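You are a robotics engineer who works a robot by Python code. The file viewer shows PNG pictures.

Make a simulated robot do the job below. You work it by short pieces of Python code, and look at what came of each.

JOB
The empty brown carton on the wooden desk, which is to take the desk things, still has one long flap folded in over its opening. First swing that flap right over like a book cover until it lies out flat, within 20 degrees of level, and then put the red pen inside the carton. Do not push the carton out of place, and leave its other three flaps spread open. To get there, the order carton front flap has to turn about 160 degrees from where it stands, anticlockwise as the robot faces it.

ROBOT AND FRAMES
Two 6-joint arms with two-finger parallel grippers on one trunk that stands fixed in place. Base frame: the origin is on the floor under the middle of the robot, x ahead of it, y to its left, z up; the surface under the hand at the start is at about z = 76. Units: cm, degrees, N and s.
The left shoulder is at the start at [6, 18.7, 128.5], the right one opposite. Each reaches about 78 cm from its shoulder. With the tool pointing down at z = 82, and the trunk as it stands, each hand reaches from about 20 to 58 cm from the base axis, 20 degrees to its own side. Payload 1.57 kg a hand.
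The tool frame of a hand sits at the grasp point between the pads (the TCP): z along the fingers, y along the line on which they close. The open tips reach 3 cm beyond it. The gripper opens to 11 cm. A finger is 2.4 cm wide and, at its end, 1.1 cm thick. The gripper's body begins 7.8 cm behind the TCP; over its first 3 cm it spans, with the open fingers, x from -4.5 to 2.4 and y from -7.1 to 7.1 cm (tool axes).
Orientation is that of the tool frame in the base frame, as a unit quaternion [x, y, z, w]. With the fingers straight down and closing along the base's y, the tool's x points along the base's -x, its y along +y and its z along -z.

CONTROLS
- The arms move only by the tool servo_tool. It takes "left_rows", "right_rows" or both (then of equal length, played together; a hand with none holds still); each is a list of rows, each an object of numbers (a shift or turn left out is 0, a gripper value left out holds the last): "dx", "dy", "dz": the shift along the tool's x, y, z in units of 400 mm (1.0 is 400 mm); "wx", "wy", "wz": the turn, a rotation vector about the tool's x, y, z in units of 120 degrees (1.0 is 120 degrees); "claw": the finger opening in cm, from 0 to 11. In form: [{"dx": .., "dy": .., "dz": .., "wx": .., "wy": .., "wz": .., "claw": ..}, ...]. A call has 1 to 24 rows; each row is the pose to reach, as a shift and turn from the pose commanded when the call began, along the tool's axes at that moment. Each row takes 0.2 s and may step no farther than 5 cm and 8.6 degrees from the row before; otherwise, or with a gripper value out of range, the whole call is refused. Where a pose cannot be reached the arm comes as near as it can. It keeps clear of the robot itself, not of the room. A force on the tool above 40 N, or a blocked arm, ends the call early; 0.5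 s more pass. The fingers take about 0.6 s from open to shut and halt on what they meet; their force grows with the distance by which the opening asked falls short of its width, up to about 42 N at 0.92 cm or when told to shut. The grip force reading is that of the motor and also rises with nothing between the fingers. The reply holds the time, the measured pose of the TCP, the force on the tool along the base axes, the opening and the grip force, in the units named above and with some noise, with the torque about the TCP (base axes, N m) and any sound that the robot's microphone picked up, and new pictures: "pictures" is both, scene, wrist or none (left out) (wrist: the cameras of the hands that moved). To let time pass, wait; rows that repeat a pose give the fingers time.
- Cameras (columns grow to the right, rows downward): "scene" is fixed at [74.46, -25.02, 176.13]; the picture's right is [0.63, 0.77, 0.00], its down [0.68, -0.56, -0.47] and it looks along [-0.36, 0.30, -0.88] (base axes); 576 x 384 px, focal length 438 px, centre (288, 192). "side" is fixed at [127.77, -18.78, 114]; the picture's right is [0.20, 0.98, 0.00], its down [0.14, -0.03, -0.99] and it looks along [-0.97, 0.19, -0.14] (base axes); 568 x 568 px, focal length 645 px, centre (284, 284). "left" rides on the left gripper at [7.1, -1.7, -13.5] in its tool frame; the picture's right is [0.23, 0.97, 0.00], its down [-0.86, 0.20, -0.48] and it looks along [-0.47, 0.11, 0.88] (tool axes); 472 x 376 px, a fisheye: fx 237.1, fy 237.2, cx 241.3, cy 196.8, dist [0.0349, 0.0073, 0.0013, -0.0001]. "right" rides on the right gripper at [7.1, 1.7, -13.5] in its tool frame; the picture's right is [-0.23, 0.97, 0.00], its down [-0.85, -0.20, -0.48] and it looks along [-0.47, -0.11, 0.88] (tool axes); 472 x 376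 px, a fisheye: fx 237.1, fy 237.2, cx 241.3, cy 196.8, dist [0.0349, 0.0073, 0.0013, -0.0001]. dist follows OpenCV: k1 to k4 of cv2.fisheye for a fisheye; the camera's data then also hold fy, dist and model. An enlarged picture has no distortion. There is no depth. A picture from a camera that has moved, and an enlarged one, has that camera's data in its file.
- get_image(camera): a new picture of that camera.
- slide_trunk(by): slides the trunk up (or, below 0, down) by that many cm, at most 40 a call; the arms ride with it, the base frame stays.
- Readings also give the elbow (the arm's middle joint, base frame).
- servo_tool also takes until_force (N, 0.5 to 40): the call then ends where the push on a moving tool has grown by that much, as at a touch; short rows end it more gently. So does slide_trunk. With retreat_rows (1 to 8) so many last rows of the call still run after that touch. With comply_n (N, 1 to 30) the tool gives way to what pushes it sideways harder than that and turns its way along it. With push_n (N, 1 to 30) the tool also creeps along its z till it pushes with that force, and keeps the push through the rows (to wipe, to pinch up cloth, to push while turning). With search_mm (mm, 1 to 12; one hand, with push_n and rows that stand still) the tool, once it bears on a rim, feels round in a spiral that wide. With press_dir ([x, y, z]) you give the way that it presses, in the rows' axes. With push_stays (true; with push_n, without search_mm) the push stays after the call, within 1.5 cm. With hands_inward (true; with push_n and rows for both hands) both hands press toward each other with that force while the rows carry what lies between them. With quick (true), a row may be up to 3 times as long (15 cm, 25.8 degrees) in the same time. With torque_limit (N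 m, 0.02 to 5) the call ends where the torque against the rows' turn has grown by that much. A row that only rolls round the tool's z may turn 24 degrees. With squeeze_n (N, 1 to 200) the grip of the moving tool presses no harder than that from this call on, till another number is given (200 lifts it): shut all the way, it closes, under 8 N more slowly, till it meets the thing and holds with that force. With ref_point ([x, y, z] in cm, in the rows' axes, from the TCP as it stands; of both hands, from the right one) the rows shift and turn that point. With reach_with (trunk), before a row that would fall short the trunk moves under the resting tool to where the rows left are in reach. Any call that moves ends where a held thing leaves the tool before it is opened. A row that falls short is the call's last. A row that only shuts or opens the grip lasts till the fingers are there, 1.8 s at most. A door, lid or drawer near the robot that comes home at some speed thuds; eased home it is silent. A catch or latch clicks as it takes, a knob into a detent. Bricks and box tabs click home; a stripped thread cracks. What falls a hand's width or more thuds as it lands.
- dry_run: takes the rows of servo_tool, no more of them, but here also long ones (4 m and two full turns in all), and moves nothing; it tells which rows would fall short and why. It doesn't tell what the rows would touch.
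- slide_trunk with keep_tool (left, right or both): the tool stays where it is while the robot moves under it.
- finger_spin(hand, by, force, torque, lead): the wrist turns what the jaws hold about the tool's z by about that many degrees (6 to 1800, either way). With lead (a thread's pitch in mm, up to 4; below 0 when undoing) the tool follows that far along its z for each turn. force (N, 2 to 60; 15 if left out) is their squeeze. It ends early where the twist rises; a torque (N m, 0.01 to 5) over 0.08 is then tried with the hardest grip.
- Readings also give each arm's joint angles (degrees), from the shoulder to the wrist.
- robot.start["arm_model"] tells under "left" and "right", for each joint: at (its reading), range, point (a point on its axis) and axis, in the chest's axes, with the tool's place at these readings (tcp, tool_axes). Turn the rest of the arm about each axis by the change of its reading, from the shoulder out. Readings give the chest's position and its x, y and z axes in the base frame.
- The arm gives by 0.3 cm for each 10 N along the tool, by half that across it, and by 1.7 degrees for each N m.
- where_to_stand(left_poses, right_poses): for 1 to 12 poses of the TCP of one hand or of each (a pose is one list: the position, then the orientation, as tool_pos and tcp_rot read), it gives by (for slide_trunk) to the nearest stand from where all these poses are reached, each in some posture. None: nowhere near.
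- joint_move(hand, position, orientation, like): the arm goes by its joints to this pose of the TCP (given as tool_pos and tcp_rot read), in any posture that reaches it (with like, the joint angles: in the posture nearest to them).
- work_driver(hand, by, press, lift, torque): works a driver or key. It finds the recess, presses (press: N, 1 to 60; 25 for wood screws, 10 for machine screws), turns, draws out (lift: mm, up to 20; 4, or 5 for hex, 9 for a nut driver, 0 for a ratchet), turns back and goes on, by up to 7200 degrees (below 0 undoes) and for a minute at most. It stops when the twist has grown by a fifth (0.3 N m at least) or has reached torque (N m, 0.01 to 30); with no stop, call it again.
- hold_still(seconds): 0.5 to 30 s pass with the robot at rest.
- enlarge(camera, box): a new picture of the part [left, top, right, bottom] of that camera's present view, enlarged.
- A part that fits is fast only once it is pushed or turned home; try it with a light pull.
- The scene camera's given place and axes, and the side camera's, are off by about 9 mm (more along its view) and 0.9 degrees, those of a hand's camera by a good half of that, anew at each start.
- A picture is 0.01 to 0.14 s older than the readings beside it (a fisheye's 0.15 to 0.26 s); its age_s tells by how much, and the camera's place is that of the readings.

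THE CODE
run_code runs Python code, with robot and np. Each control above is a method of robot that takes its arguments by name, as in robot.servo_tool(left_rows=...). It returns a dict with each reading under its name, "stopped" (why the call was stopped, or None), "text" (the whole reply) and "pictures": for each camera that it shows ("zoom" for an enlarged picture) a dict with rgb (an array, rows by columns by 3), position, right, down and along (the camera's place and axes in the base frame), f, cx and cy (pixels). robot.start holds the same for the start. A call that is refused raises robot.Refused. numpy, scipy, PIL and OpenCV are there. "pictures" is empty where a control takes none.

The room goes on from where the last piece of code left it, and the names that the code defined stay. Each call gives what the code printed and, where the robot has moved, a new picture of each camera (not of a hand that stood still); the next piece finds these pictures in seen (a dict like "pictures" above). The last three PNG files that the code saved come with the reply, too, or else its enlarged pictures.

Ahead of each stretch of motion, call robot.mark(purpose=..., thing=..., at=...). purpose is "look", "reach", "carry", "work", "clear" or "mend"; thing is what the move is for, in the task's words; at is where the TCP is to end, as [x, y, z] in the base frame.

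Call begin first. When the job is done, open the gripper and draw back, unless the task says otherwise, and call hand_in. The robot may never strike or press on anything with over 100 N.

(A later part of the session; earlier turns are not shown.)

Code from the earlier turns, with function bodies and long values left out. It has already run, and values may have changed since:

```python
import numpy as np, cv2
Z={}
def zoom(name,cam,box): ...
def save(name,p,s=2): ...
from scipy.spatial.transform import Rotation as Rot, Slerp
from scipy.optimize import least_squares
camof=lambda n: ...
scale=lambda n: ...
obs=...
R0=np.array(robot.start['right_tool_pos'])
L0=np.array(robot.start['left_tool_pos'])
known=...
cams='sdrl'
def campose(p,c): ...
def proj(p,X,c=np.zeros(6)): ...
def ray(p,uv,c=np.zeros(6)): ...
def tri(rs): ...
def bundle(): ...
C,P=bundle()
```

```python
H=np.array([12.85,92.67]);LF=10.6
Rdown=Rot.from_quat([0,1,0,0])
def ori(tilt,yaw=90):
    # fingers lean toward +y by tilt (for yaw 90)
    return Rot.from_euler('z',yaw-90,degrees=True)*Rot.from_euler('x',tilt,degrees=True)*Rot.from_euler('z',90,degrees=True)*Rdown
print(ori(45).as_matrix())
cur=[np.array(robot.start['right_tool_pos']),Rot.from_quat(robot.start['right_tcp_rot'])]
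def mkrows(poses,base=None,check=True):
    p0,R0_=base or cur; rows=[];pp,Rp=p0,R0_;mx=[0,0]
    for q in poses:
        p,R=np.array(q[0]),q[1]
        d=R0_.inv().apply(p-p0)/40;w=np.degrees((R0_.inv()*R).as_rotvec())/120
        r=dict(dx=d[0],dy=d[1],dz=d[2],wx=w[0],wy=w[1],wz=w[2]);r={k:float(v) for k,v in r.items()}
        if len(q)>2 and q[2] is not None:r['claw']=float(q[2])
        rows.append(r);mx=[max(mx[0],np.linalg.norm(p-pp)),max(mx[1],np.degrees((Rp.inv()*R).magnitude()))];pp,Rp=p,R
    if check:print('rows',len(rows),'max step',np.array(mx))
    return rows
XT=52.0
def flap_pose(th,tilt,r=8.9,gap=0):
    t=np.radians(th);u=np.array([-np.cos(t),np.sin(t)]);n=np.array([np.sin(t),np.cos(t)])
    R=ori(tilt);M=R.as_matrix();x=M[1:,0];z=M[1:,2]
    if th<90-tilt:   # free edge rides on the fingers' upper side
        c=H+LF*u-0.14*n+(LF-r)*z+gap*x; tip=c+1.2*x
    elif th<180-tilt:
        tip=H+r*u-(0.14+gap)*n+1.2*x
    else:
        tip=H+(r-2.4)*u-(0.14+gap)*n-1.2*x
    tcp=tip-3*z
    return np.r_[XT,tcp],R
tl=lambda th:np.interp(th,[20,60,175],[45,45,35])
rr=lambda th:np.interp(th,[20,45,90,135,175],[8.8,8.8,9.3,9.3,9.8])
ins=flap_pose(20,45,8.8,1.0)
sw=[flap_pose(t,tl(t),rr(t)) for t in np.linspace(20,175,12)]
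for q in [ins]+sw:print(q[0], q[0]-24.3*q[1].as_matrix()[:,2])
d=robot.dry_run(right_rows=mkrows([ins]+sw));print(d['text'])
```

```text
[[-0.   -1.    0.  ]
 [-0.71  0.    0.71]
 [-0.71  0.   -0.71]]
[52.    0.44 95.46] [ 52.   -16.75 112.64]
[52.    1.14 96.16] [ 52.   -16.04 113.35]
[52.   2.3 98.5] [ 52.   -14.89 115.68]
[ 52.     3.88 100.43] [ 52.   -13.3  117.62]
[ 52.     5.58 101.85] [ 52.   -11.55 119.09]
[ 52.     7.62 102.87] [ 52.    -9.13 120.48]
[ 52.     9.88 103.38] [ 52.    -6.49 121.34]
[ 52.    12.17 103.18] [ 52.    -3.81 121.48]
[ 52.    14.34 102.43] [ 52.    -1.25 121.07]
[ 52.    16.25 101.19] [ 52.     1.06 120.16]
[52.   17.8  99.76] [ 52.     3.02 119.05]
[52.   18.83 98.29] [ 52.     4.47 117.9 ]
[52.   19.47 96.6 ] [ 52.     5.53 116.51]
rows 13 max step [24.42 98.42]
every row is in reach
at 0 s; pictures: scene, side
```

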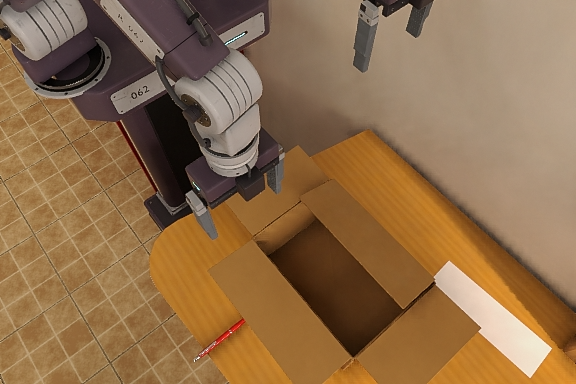

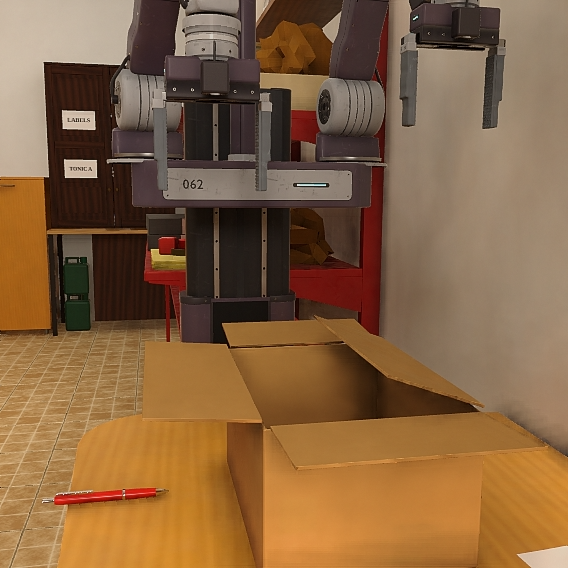

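```python
from math import comb
def bez(pts,s):
    n=len(pts)-1;return sum(comb(n,i)*(1-s)**(n-i)*s**i*np.array(p,float) for i,p in enumerate(pts))
ease=lambda s:s*s*(3-2*s)
def slerp(Ra,Rb,s):return Ra*Rot.from_rotvec((Ra.inv()*Rb).as_rotvec()*float(np.clip(s,0,1)))
def go(poses,**kw):
    global cur,last
    r=robot.servo_tool(right_rows=mkrows(poses),**kw);last=r
    if r['stopped']: cur=[np.array(r['right_tool_pos']),Rot.from_quat(r['right_tcp_rot'])]
    else: cur=[np.array(poses[-1][0]),poses[-1][1]]
    print(r['text']);print('cmd',cur[0],'rot err',np.degrees((cur[1].inv()*Rot.from_quat(r['right_tcp_rot'])).as_rotvec()))
    return r
zt=ins[1].as_matrix()[:,2]
pts=[cur[0],cur[0]+[3,1,-6],ins[0]-11*zt,ins[0]]
N=22
poses=[(bez(pts,ease(i/N)),slerp(cur[1],ins[1],ease(min(1,i/18)))) for i in range(1,N+1)]
d=robot.dry_run(right_rows=mkrows(poses));print(d['text'])
if 'every row is in reach' in d['text']:
    robot.mark(purpose='reach',thing='long flap of the carton',at=[float(v) for v in ins[0]])
    go(poses)
    save('a',zoom('d1','side',[220,260,520,520]))
```

```text
rows 22 max step [1.7  8.17]
every row is in reach
rows 22 max step [1.7  8.17]
time_s: 5.2
left_tool_pos: [41.18, 22.5, 125.04]
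left_tcp_rot: [0.0, 1.0, 0.0, -0.001]
left_contact_force: [0.1, 0.2, 0.9]
left_wrist_torque: [-0.01, -0.01, -0.02]
left_grip_width: 11.0
left_grip_force: 0.2
left_joint angles: [6.1, 14.8, 0.0, 96.1, 0.0, 69.1, -6.1]
left_elbow: [16.52, 19.92, 155.19]
right_tool_pos: [52.06, 0.52, 95.46]
right_tcp_rot: [-0.652, 0.655, 0.271, 0.27]
right_contact_force: [-0.2, 0.2, -0.1]
right_wrist_torque: [0.04, -0.01, 0.01]
right_grip_width: 10.98
right_grip_force: 0.0
right_joint angles: [-2.5, 77.5, 0.0, 67.3, 61.7, 53.3, -134.2]
right_elbow: [34.49, -17.39, 131.29]
right joints allow a turn about the tool's z of: [300.0, -30.0]
trunk travel left (down, up): [-81.3, 17.7]
chest position: [0.28, -0.13, 128.5]
chest axes: [[1.0, 0.0, -0.0017], [0.0, 1.0, -0.0003], [0.0017, 0.0003, 1.0]]
cmd [52.    0.44 95.46] rot err [0.02 0.03 0.26]
d1 1220.6 121.2 83.3 (568, 568, 3)
at 5 s; pictures: scene, right, side, a.png
```

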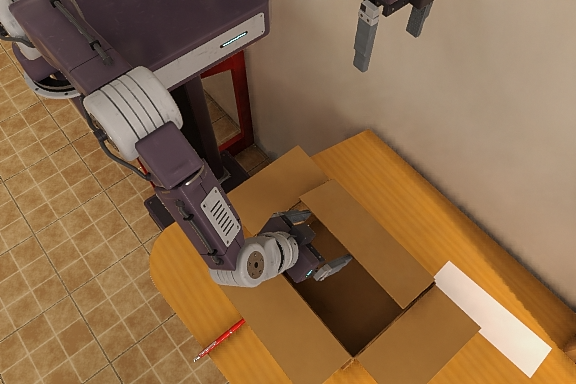

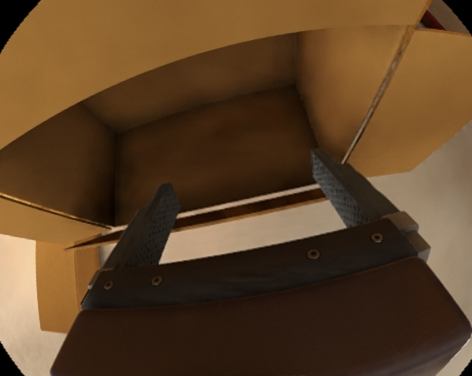

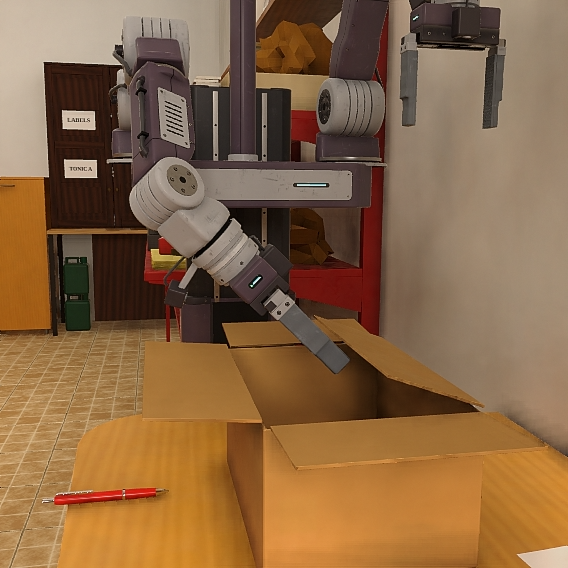

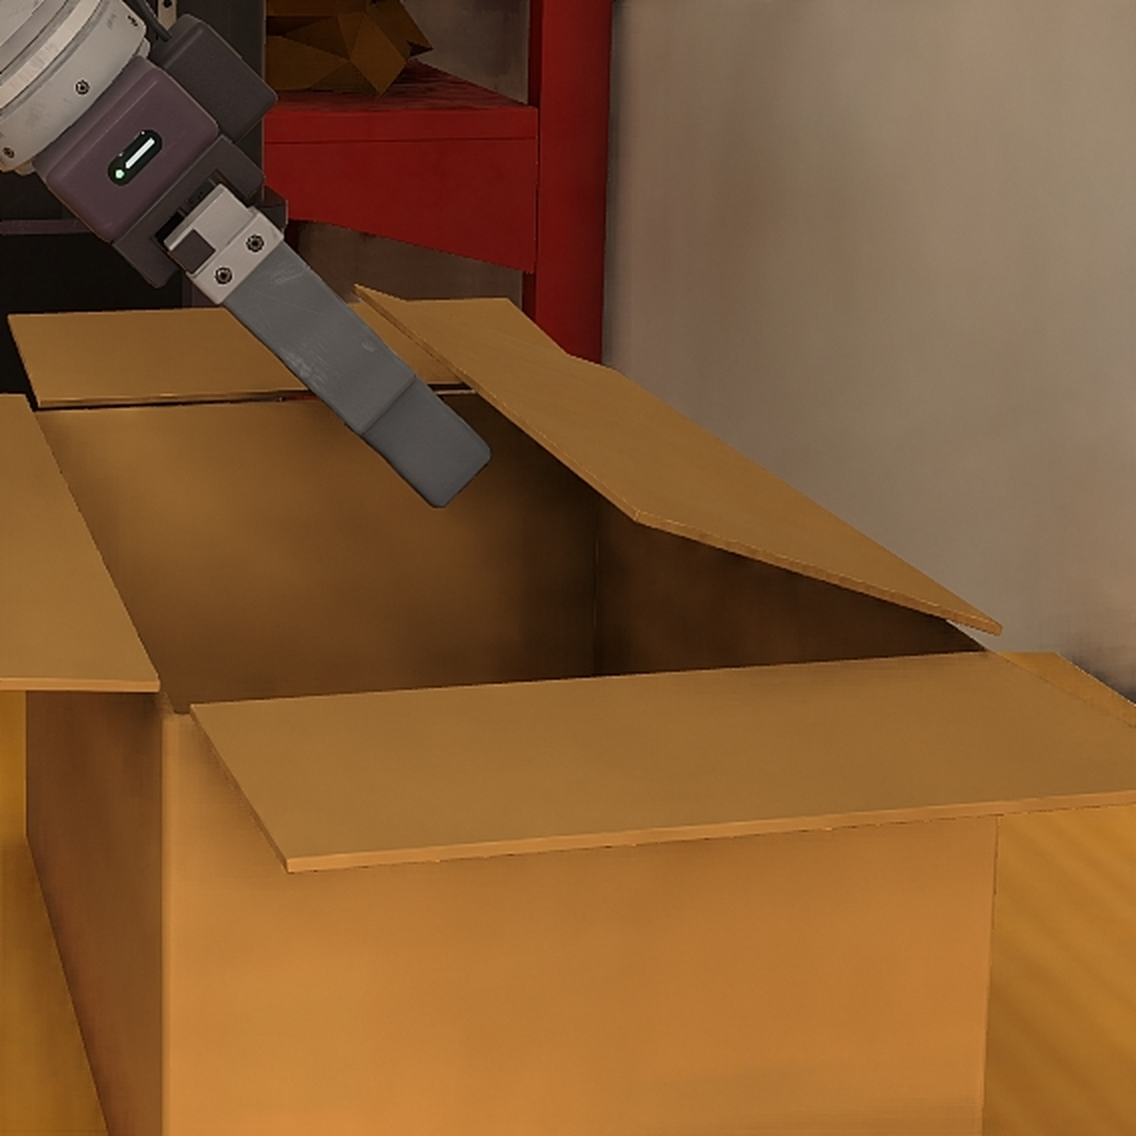

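```python
p=np.array(last['right_tool_pos']);R=Rot.from_quat(last['right_tcp_rot'])
for sx in(-1.2,1.2):print(2*proj(Z['d1'],p+R.apply([sx,-6.0,3]),C['d']))
poses=[flap_pose(t,tl(t),rr(t)) for t in np.linspace(20,100,15)]
robot.mark(purpose='work',thing='long flap of the carton',at=[float(v) for v in poses[-1][0]])
go(poses,until_force=6)
save('a',zoom('d2','side',[220,260,520,520]))
```

```text
[495.18 454.02]
[439.86 511.36]
rows 15 max step [1.06 0.5 ]
time_s: 11.4
left_tool_pos: [41.17, 22.51, 125.02]
left_tcp_rot: [0.0, 1.0, 0.0, -0.001]
left_contact_force: [0.3, 0.0, -0.1]
left_wrist_torque: [-0.01, -0.03, 0.05]
left_grip_width: 11.0
left_grip_force: 0.0
left_joint angles: [6.1, 14.8, 0.0, 96.0, 0.0, 69.1, -6.1]
left_elbow: [16.52, 19.92, 155.19]
right_tool_pos: [51.96, 11.47, 103.37]
right_tcp_rot: [-0.66, 0.662, 0.252, 0.25]
right_contact_force: [0.5, 0.0, 0.2]
right_wrist_torque: [-0.01, 0.01, -0.03]
right_grip_width: 10.98
right_grip_force: 0.0
right_joint angles: [-17.0, 66.4, 0.0, 68.0, 58.0, 48.6, -114.4]
right_elbow: [32.33, -10.74, 137.2]
right joints allow a turn about the tool's z of: [280.0, -60.0]
trunk travel left (down, up): [-81.3, 17.7]
chest position: [0.27, -0.08, 128.5]
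chest axes: [[1.0, 0.0, -0.0017], [0.0, 1.0, -0.0006], [0.0017, 0.0006, 1.0]]
cmd [ 52.    11.44 103.3 ] rot err [-0.09 -0.06  0.21]
d2 1220.6 121.2 83.3 (568, 568, 3)
at 11 s; pictures: scene, right, side, a.png
```

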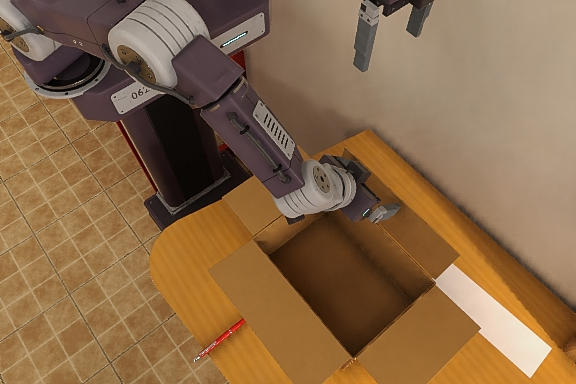

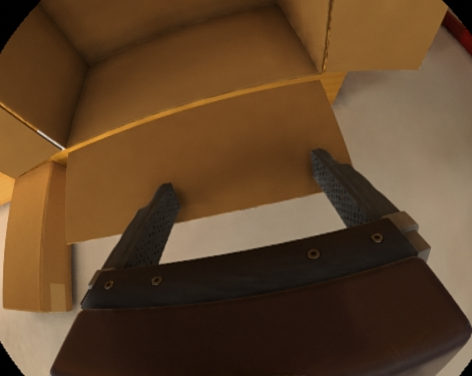

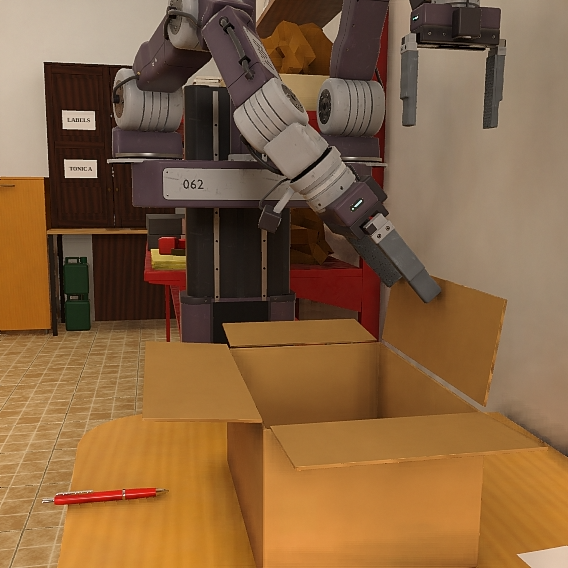

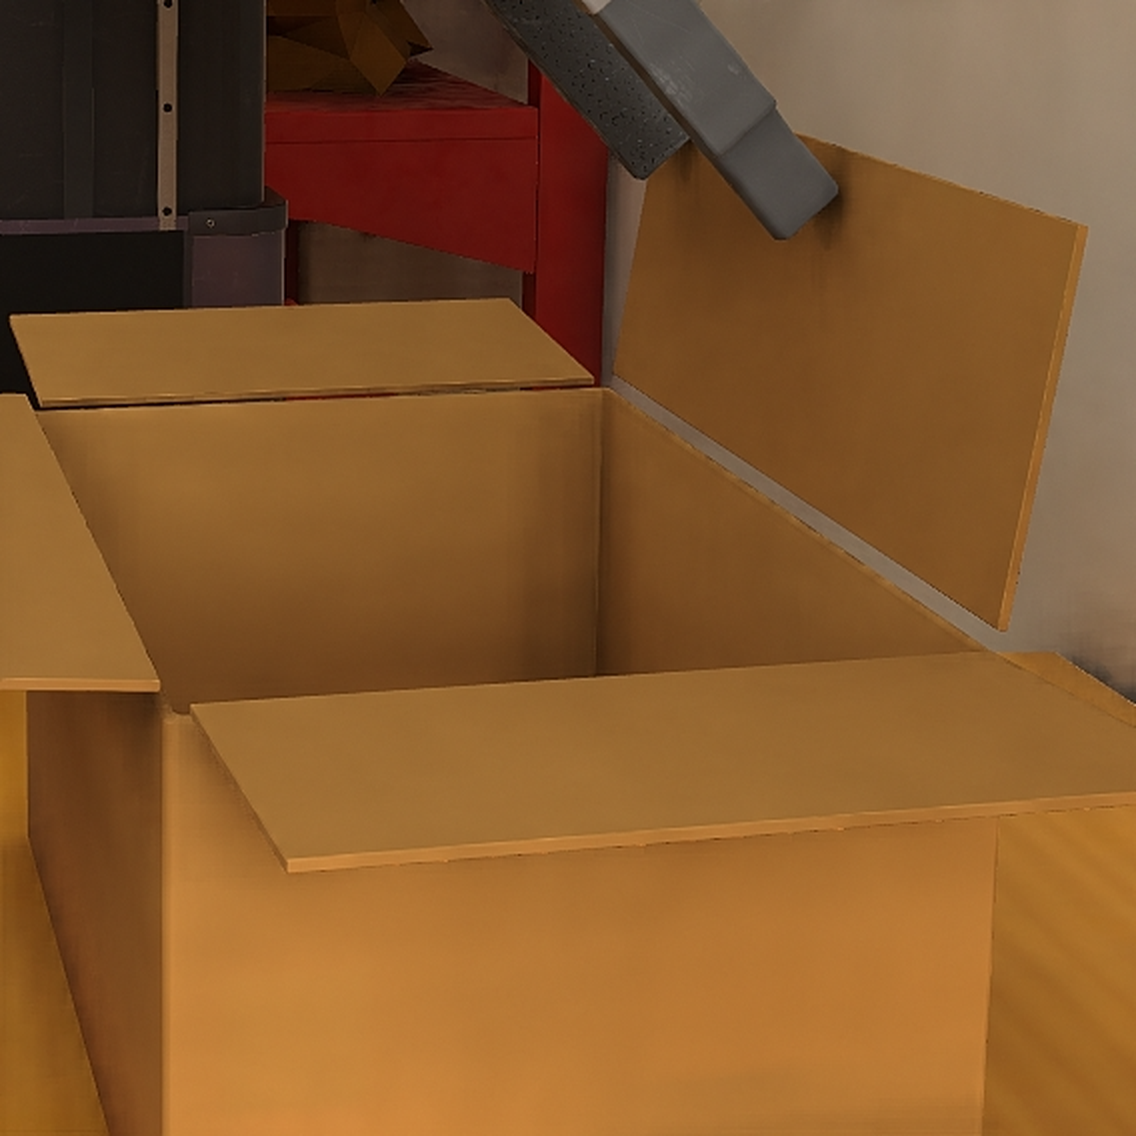

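```python
poses=[flap_pose(t,tl(t),rr(t)) for t in list(np.linspace(100,172,13)[1:])+[175.5,177.5]]
robot.mark(purpose='work',thing='long flap of the carton',at=[float(v) for v in poses[-1][0]])
go(poses,until_force=4)
save('a',zoom('d3','side',[268,260,568,520]))
```

```text
rows 14 max step [0.98 0.52]
time_s: 16.5
left_tool_pos: [41.17, 22.55, 125.02]
left_tcp_rot: [0.0, 1.0, 0.0, -0.001]
left_contact_force: [0.7, -0.4, -0.1]
left_wrist_torque: [-0.06, 0.01, -0.02]
left_grip_width: 11.0
left_grip_force: 0.1
left_joint angles: [6.1, 14.8, 0.0, 96.0, 0.0, 69.1, -6.1]
left_elbow: [16.52, 19.92, 155.19]
right_tool_pos: [52.04, 19.56, 96.47]
right_tcp_rot: [0.676, -0.673, -0.213, -0.212]
right_contact_force: [0.2, -0.1, 0.8]
right_wrist_torque: [0.0, 0.01, -0.02]
right_grip_width: 10.98
right_grip_force: 0.0
right_joint angles: [-27.8, 86.8, 0.0, 34.9, 42.4, 48.9, -88.4]
right_elbow: [31.25, -5.29, 126.96]
right joints allow a turn about the tool's z of: [260.0, -80.0]
trunk travel left (down, up): [-81.3, 17.7]
chest position: [0.37, 0.15, 128.54]
chest axes: [[1.0, 0.0, -0.0016], [0.0, 1.0, -0.0009], [0.0016, 0.0009, 1.0]]
cmd [52.   19.5  96.28] rot err [-0.15  0.03 -0.21]
d3 1220.6 30.3 83.3 (568, 568, 3)
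at 17 s; pictures: scene, right, side, a.png
```

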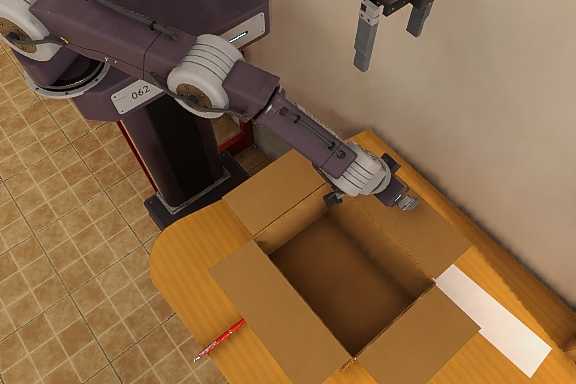

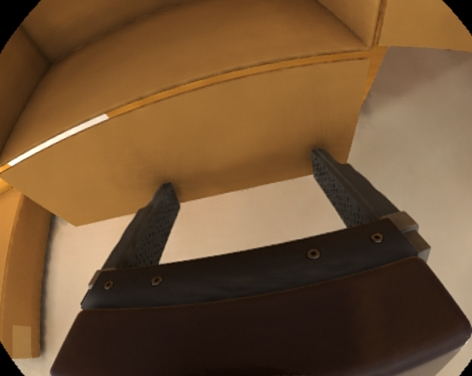

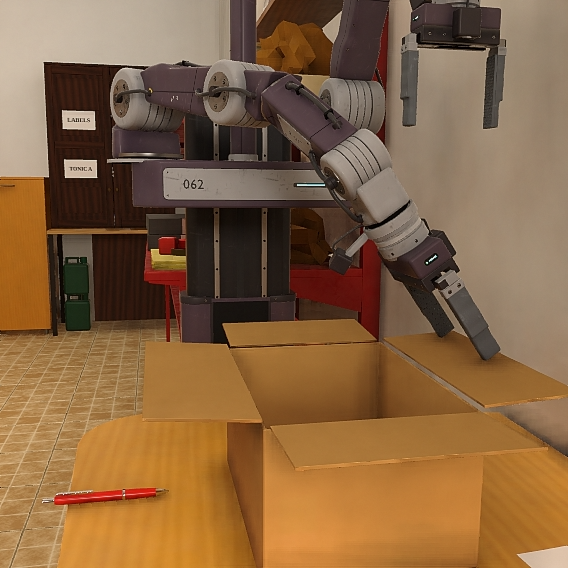

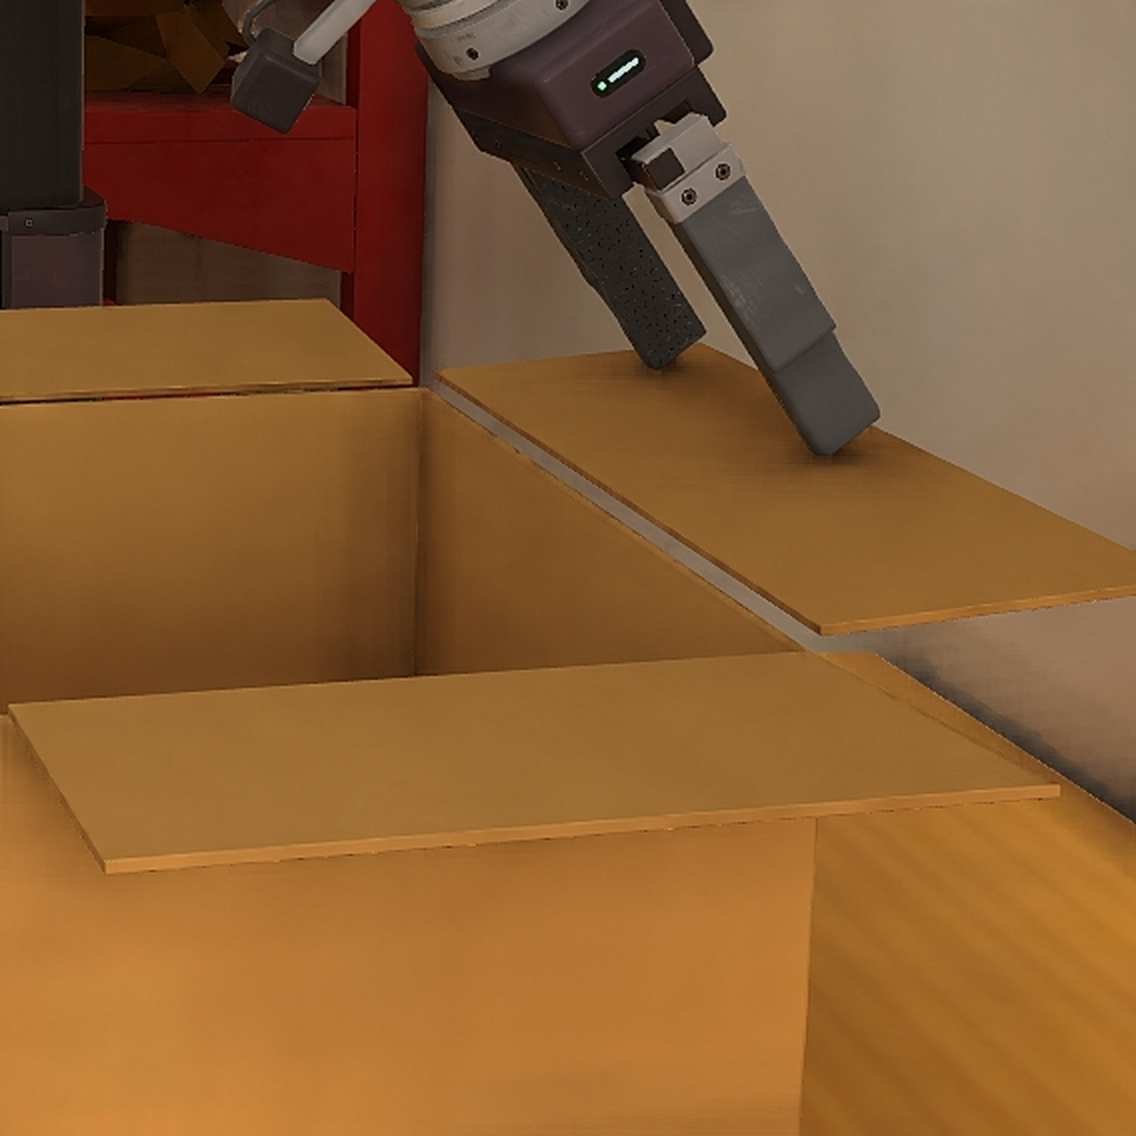

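```python
p1=np.array([51.8,12.0,103.0]);R1=ori(30)
N=7
poses=[(bez([cur[0],cur[0]+[0,-1,5.5],p1],ease(i/N)),slerp(cur[1],R1,ease(i/N))) for i in range(1,N+1)]
robot.mark(purpose='clear',thing='long flap of the carton',at=[float(v) for v in p1])
go(poses)
save('a',zoom('d4','side',[268,260,568,520]))
pl=lambda p,R:[float(v) for v in list(p)+list(R.as_quat())]
print(robot.where_to_stand(right_poses=[pl([50.85,-24.9,79.3],ori(10)),pl([52,2.5,79.6],ori(3)),pl([52,2.5,101],ori(3))])['text'])
print(robot.where_to_stand(right_poses=[pl([50.85,-24.9,79.3],ori(10)),pl([56,2,79.6],ori(10,0)),pl([56,2,101],ori(10,0))])['text'])
```

```text
rows 7 max step [2.14 1.06]
time_s: 18.3
left_tool_pos: [41.16, 22.52, 125.02]
left_tcp_rot: [0.0, 1.0, 0.0, -0.001]
left_contact_force: [-0.5, -0.1, 0.2]
left_wrist_torque: [0.0, 0.0, 0.01]
left_grip_width: 11.0
left_grip_force: 0.1
left_joint angles: [6.1, 14.8, 0.0, 96.0, 0.0, 69.1, -6.1]
left_elbow: [16.52, 19.92, 155.19]
right_tool_pos: [51.81, 11.89, 103.15]
right_tcp_rot: [-0.683, 0.683, 0.182, 0.184]
right_contact_force: [-0.1, 0.2, 0.2]
right_wrist_torque: [0.0, 0.02, -0.01]
right_grip_width: 10.98
right_grip_force: 0.1
right_joint angles: [-22.0, 65.8, 0.0, 62.7, 39.6, 46.5, -94.5]
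right_elbow: [31.3, -8.59, 137.13]
right joints allow a turn about the tool's z of: [260.0, -70.0]
trunk travel left (down, up): [-81.3, 17.7]
chest position: [0.36, 0.12, 128.54]
chest axes: [[1.0, 0.0, -0.0016], [0.0, 1.0, -0.0007], [0.0016, 0.0007, 1.0]]
cmd [ 51.8  12.  103. ] rot err [ 0.16  0.   -0.04]
d4 1220.6 30.3 83.3 (568, 568, 3)
by: None
by: None
at 18 s; pictures: scene, right, side, a.png
```

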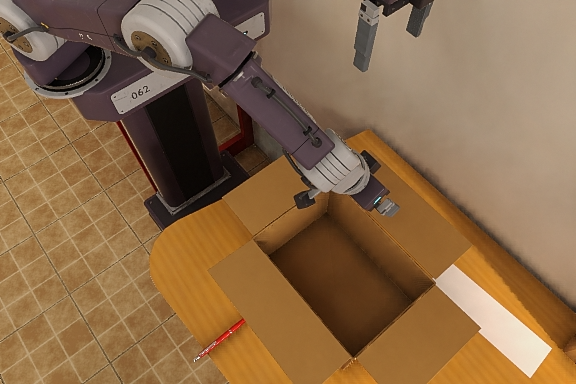

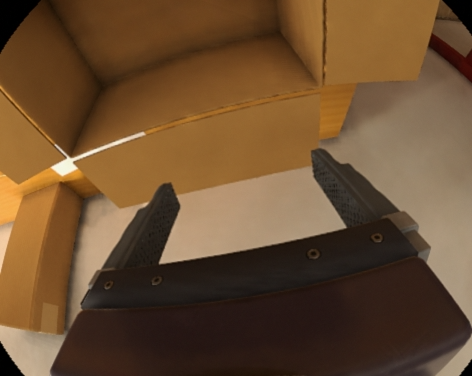

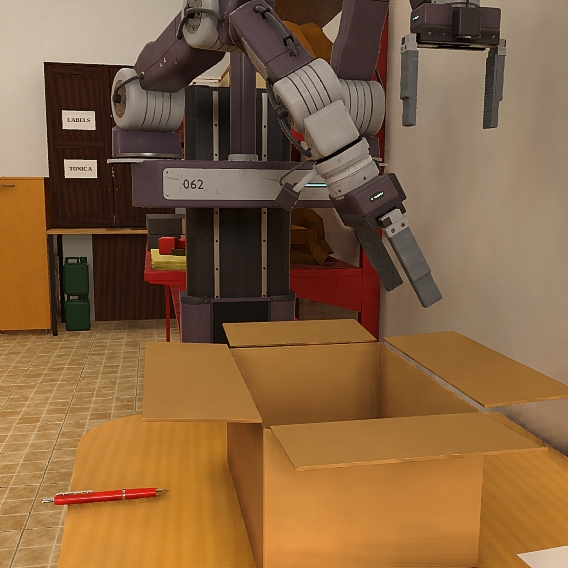

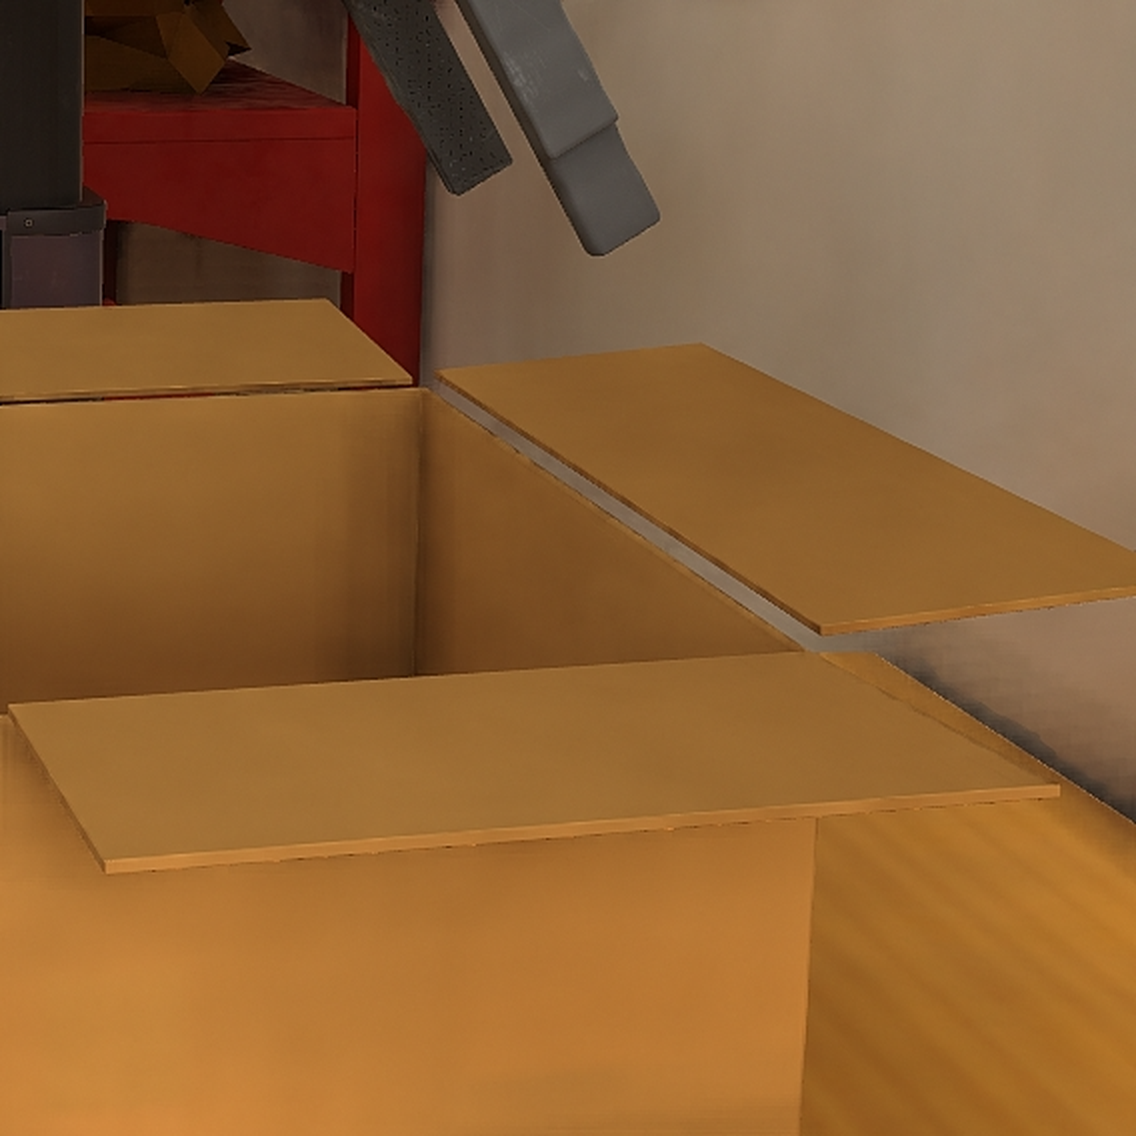

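```python
def onplane(p,uv,c,ax,val):
    o,d=ray(p,uv,c);return o+d*(val-o[ax])/d[ax]
a=onplane(Z['d4'],np.array([439,370])/2,C['d'],0,42.8);b=onplane(Z['d4'],np.array([702,343])/2,C['d'],0,42.8)
print(a,b,'flap above level',np.degrees(np.arctan2(b[2]-a[2],b[1]-a[1])))
for p,R in [([50.85,-24.9,79.3],ori(10)),([52,2.5,79.6],ori(3)),([52,2.5,101],ori(3)),([56,2,79.6],ori(10,0)),([56,2,101],ori(10,0))]:
    print(p,robot.where_to_stand(right_poses=[pl(p,R)]))
am=robot.start['arm_model']['right']
def fk(q,dz=0):
    p=np.array(am['tcp']);M=np.array(am['tool_axes']).T
    for i in range(6,-1,-1):
        ax=np.array(am['axis'][i]);
        if not ax.any():continue
        Rq=Rot.from_rotvec(ax/np.linalg.norm(ax)*np.radians(q[i]-am['at'][i])).as_matrix();o=np.array(am['point'][i])
        p=o+Rq@(p-o);M=Rq@M
    A=np.array(robot.start['chest axes']).T
    return np.array(robot.start['chest position'])+[0,0,dz]+A@p,Rot.from_matrix(A@M)
def ik(p,R,dz,q0=None):
    q0=np.array(q0 if q0 is not None else last['right_joint angles'])
    def f(q):
        a,b=fk(q,dz);return np.r_[a-p,np.degrees((b.inv()*R).as_rotvec())*.5,q[2]]
    s=least_squares(f,q0);return s.x,np.abs(s.fun).max()
print(fk(last['right_joint angles'])[0])
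for dz in(0,-8,-14,-20):
    print(dz)
    for p,R in [([50.85,-24.9,79.3],ori(10)),([52,2.5,79.6],ori(3)),([52,2.5,101],ori(3)),([56,2,79.6],ori(10,0)),([53,1,79.6],ori(10,0)),([56,2,101],ori(10,0))]:
        q,e=ik(np.array(p),R,dz);print('  ',p,q,round(e,2))
```

```text
[42.8  13.1  92.78] [42.8  23.57 93.37] flap above level 3.2657310054653785
[50.85, -24.9, 79.3] {'stopped': None, 'text': 'by: -20.0', 'by': -20.0, 'pictures': {}}
[52, 2.5, 79.6] {'stopped': None, 'text': 'by: -20.0', 'by': -20.0, 'pictures': {}}
[52, 2.5, 101] {'stopped': None, 'text': 'by: 0.0', 'by': 0.0, 'pictures': {}}
[56, 2, 79.6] {'stopped': None, 'text': 'by: -20.0', 'by': -20.0, 'pictures': {}}
[56, 2, 101] {'stopped': None, 'text': 'by: 0.0', 'by': 0.0, 'pictures': {}}
[ 51.7   11.92 103.08]
0
   [50.85, -24.9, 79.3] [  13.14   98.92   -0.     42.38   14.65   41.94 -114.33] 0.0
   [52, 2.5, 79.6] [-23.4  109.84   0.    14.23   3.38  53.17 -68.52] 0.9
   [52, 2.5, 101] [-23.38  66.48  -0.    58.2    3.39  54.16 -68.57] 0.0
   [56, 2, 79.6] [ -24.26  110.23    0.     14.19  174.33  -44.79 -152.17] 1.09
   [53, 1, 79.6] [-24.68 101.74  -0.    34.59  -7.31  34.79  30.37] 0.0
   [56, 2, 101] [-24.29  67.23  -0.    57.41  -5.67  46.37  27.89] 0.0
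-8
   [50.85, -24.9, 79.3] [  13.14   80.77   -0.     63.78   15.65   38.79 -115.65] 0.0
   [52, 2.5, 79.6] [-23.38  89.7    0.    39.85   3.63  49.31 -68.95] 0.0
   [52, 2.5, 101] [-23.38  57.69   0.    57.49   3.07  63.66 -67.95] 0.0
   [56, 2, 79.6] [-24.29  91.02   0.    37.67  -6.1   42.33  28.48] 0.0
   [53, 1, 79.6] [-24.68  82.17   0.    59.17  -8.4   29.82  31.66] 0.0
   [56, 2, 101] [-24.29  58.31   0.    56.99  -4.97  55.66  26.78] 0.0
-14
   [50.85, -24.9, 79.3] [  13.14   70.13    0.     72.12   14.92   41.02 -114.7 ] 0.0
   [52, 2.5, 79.6] [-23.38  77.62  -0.    52.07   3.63  49.17 -68.96] 0.0
   [52, 2.5, 101] [-23.38  53.63   0.    51.82   2.87  73.38 -67.41] 0.0
   [56, 2, 79.6] [-24.29  78.54  -0.    50.83  -6.18  41.66  28.59] 0.0
   [53, 1, 79.6] [ -24.7    71.46    0.     67.81  172.12  -31.88 -148.93] 0.0
   [56, 2, 101] [-24.29  54.16  -0.    51.53  -4.52  65.25  25.86] 0.0
-20
   [50.85, -24.9, 79.3] [  13.14   60.85    0.     76.6    13.67   45.66 -112.97] 0.0
   [52, 2.5, 79.6] [-23.38  68.36  -0.    57.58   3.45  52.91 -68.67] 0.0
   [52, 2.5, 101] [-23.38  53.09   0.    39.3    2.75  86.42 -66.76] 0.0
   [56, 2, 79.6] [-24.29  69.13  -0.    56.72  -5.79  45.16  28.06] 0.0
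   [53, 1, 79.6] [-24.68  62.28   0.    72.38  -7.02  36.44  30.02] 0.0
   [56, 2, 101] [-24.29  53.5    0.    39.25  -4.19  78.15  24.83] 0.0
at 18 s; pictures: scene, side
```

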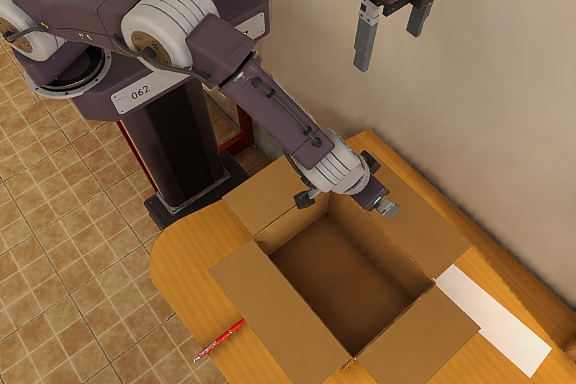

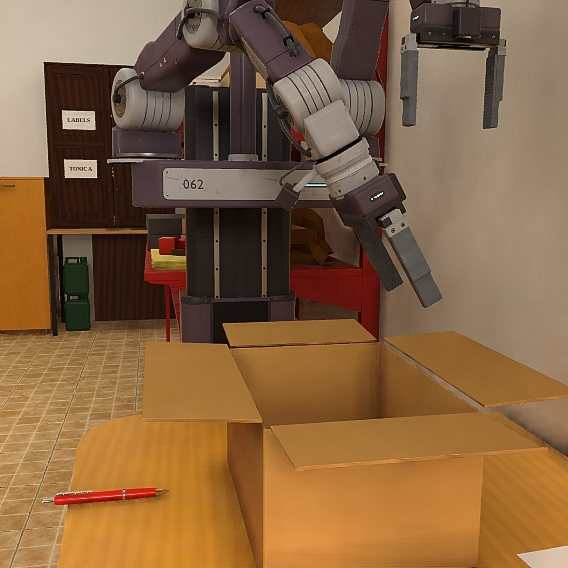

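```python
p1=np.array([50.86,-27.0,99.0]);R1=ori(4)
N=16
poses=[(bez([cur[0],[51.5,-4,104],[50.86,-26,105],p1],ease(i/N)),slerp(cur[1],R1,ease(i/N)),11-7*min(1,i/10)) for i in range(1,N+1)]
d=robot.dry_run(right_rows=mkrows(poses));print(d['text'])
if 'every row is in reach' in d['text']:
    robot.mark(purpose='reach',thing='red pen',at=[50.86,-27.0,87.0])
    r=go(poses)
    if not r['stopped']:
        last=robot.slide_trunk(by=-12);print(last['text'])
        cur[0]=cur[0]+[0,0,-12]
        save('a',zoom('d5','side',[0,290,260,550]))
        save('b',zoom('r5','right',[140,20,340,260]))
```

```text
rows 16 max step [4.55 2.42]
every row is in reach
rows 16 max step [4.55 2.42]
time_s: 22.4
left_tool_pos: [41.29, 22.47, 125.15]
left_tcp_rot: [0.0, 1.0, 0.0, -0.001]
left_contact_force: [0.3, -0.7, -0.5]
left_wrist_torque: [-0.02, 0.06, -0.01]
left_grip_width: 11.0
left_grip_force: 0.1
left_joint angles: [6.1, 14.8, 0.0, 96.0, 0.0, 69.1, -6.1]
left_elbow: [16.52, 19.92, 155.19]
right_tool_pos: [50.9, -27.11, 99.2]
right_tcp_rot: [0.707, -0.706, -0.025, -0.025]
right_contact_force: [0.2, 0.2, 0.1]
right_wrist_torque: [0.0, -0.02, 0.0]
right_grip_width: 4.04
right_grip_force: 0.1
right_joint angles: [12.7, 60.1, 0.0, 77.7, 5.9, 43.1, -107.1]
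right_elbow: [31.64, -24.8, 139.78]
right joints allow a turn about the tool's z of: [280.0, -60.0]
trunk travel left (down, up): [-81.3, 17.7]
chest position: [0.12, -0.05, 128.51]
chest axes: [[1.0, 0.0, -0.0016], [0.0, 1.0, 0.0002], [0.0016, -0.0002, 1.0]]
cmd [ 50.86 -27.    99.  ] rot err [-0.   -0.05 -0.08]
time_s: 24.4
left_tool_pos: [41.3, 22.58, 113.13]
left_tcp_rot: [0.0, 1.0, 0.0, 0.0]
left_contact_force: [0.8, -1.6, 0.1]
left_wrist_torque: [0.01, -0.02, -0.01]
left_grip_width: 11.0
left_grip_force: 0.0
left_joint angles: [6.0, 14.8, 0.0, 95.9, 0.0, 69.3, -6.0]
left_elbow: [16.44, 20.14, 143.28]
right_tool_pos: [50.98, -27.06, 87.19]
right_tcp_rot: [0.707, -0.706, -0.025, -0.025]
right_contact_force: [-0.7, 0.0, -0.3]
right_wrist_torque: [-0.01, -0.02, 0.02]
right_grip_width: 4.04
right_grip_force: 0.1
right_joint angles: [12.6, 60.0, 0.0, 77.7, 5.9, 43.2, -107.0]
right_elbow: [31.69, -24.67, 127.79]
trunk travel left (down, up): [-69.3, 29.7]
chest position: [0.24, -0.05, 116.47]
chest axes: [[1.0, 0.0, -0.0014], [0.0, 1.0, 0.0002], [0.0014, -0.0002, 1.0]]
d5 1408.4 620.4 -13.1 (568, 568, 3)
r5 378.2 238.8 362.6 (472, 472, 3)
at 24 s; pictures: scene, right, left, side, a.png, b.png
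```

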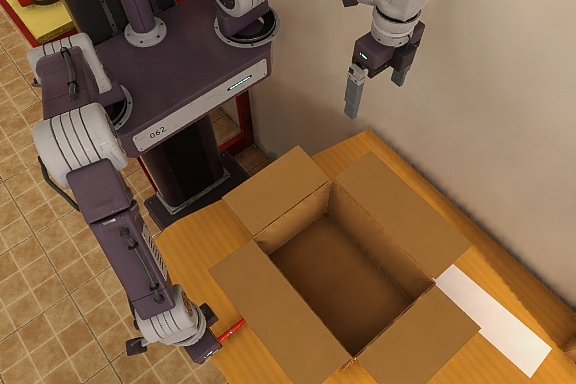

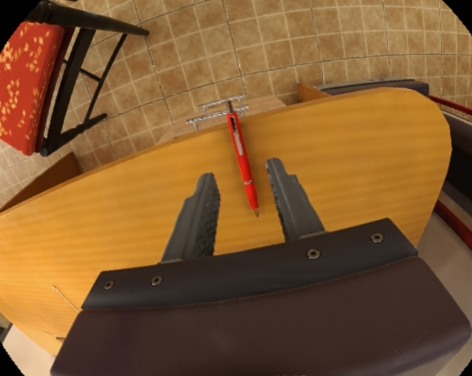

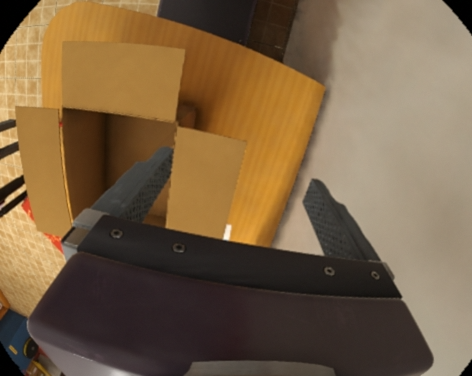

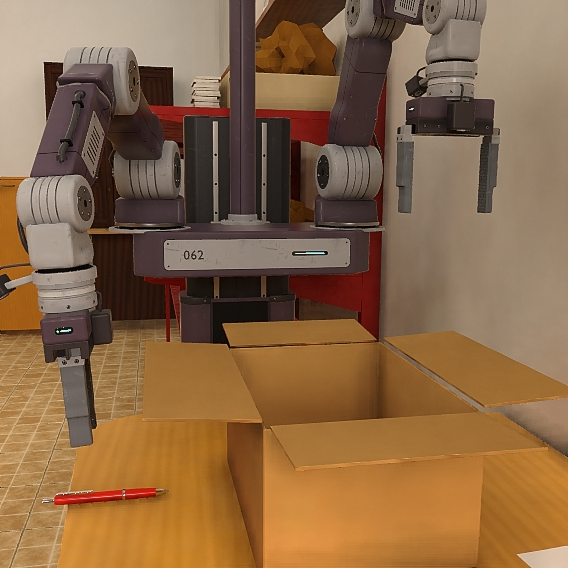

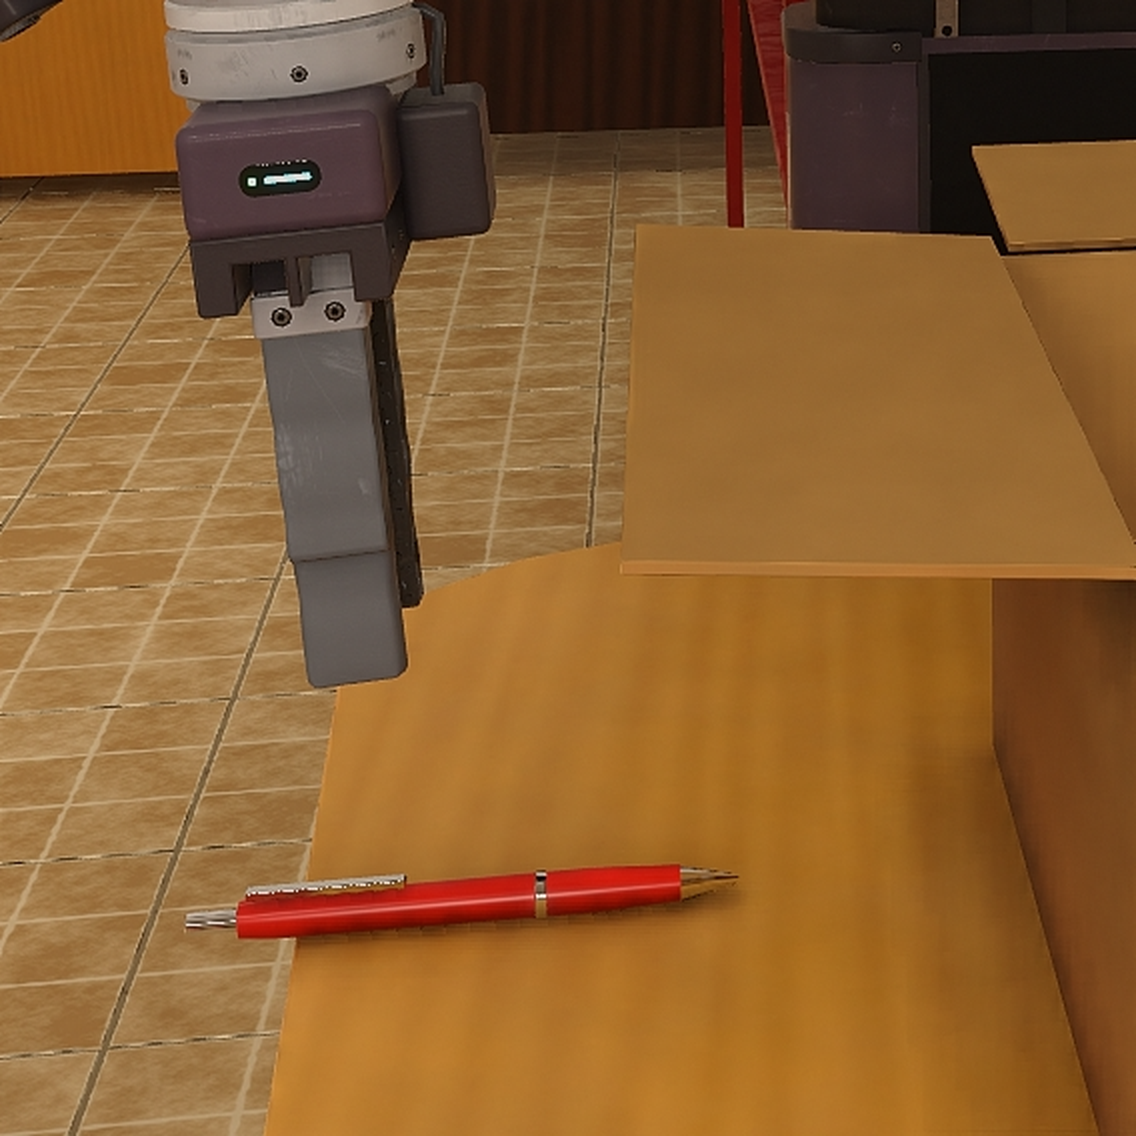

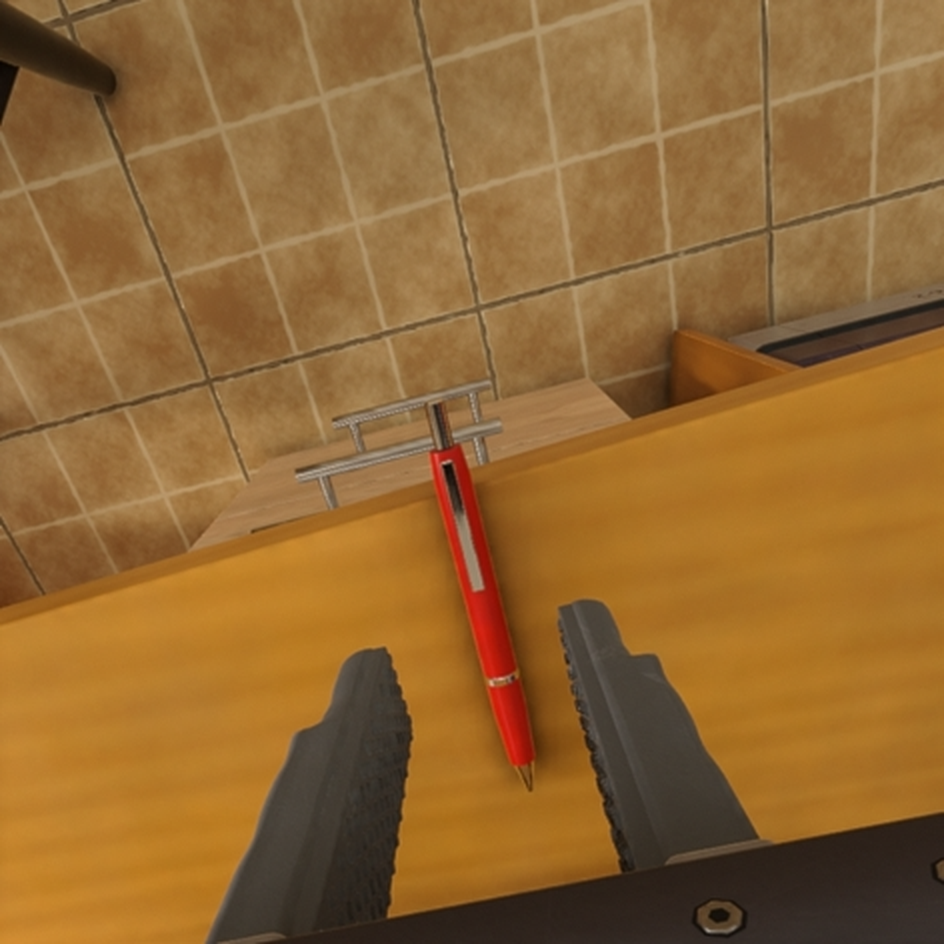

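```python
obs['btn']['r5']=(435,403);obs['clip']['r5']=(478,590);obs['ring']['r5']=(503,679)
obs['ptip']=dict(dP=(1055,549),r5=(530,791))
p=np.array(last['right_tool_pos']);R=Rot.from_quat(last['right_tcp_rot'])
for sx in(-1.2,1.2):print(2*proj(Z['d5'],p+R.apply([sx,-2.9,3]),C['d']))
for sy in(-2.02,2.02):print(2*proj(Z['r5'],p+R.apply([1.2,sy,3]),C['r']))
known+= [(p+R.apply([1.2,-2.02,3]),dict(r5=(387,647))),(p+R.apply([1.2,2.02,3]),dict(r5=(557,607))),(p+R.apply([0,-2.9,3]),dict(d5=(358,684)))]
C,P=bundle()
```

```text
[404.74 686.15]
[309.01 699.39]
[381.53 630.76]
[550.42 592.42]
{'s': array([-0.44, -0.71,  2.57,  0.2 , -0.02, -0.12]), 'd': array([ 0.55, -0.16,  1.13, -0.63, -0.02, -0.51]), 'r': array([-0.44, -0.36, -0.43, -0.19,  0.61,  0.4 ]), 'l': array([ 0.08, -0.11, -0.71, -0.17,  0.17,  0.11])} 3.445704319378322 31.69582737501998
FN [42.71  3.02 96.24] [43.21  2.69 96.48]
HN [42.67 13.04 92.69] [43.2  12.59 93.19]
FF [71.46  3.14 96.37] [73.31  2.12 97.29]
HF [71.41 13.16 92.81] [73.25 12.14 93.79]
RHN [42.76 -8.95 92.66] [43.28 -9.31 92.88]
RHF [71.58 -8.9  92.82] [73.48 -9.85 93.89]
RON [ 42.74 -19.57  93.46] [ 43.26 -19.89  93.6 ]
ROF [ 71.47 -19.46  93.59] [ 71.51 -19.83  93.69]
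NOR [31.46 -8.37 93.08] [31.87 -8.52 93.78]
NOL [31.42 12.34 93.1 ] [32.07 11.95 93.62]
NHR [42.1  -8.34 92.28] [42.63 -8.67 92.53]
NHL [41.96 12.48 92.08] [42.56 12.56 91.16]
FOL [82.66 12.59 93.29] [84.55 11.49 94.26]
FHR [72.25 -8.23 92.42] [74.16 -9.17 93.49]
FHL [72.08 12.5  92.42] [73.93 11.48 93.42]
btn [ 51.   -31.79  76.57] [ 51.55 -32.23  77.26]
clip [ 50.98 -26.04  77.36] [ 51.52 -26.54  78.02]
ring [ 50.94 -22.42  76.49] [ 51.76 -23.12  77.62]
paper [70.09 26.62 76.24] [71.54 27.15 73.94]
ptip [ 51.   -16.99  76.56] [ 50.94 -17.68  77.39]
at 24 s; pictures: none, as the robot has not moved
```

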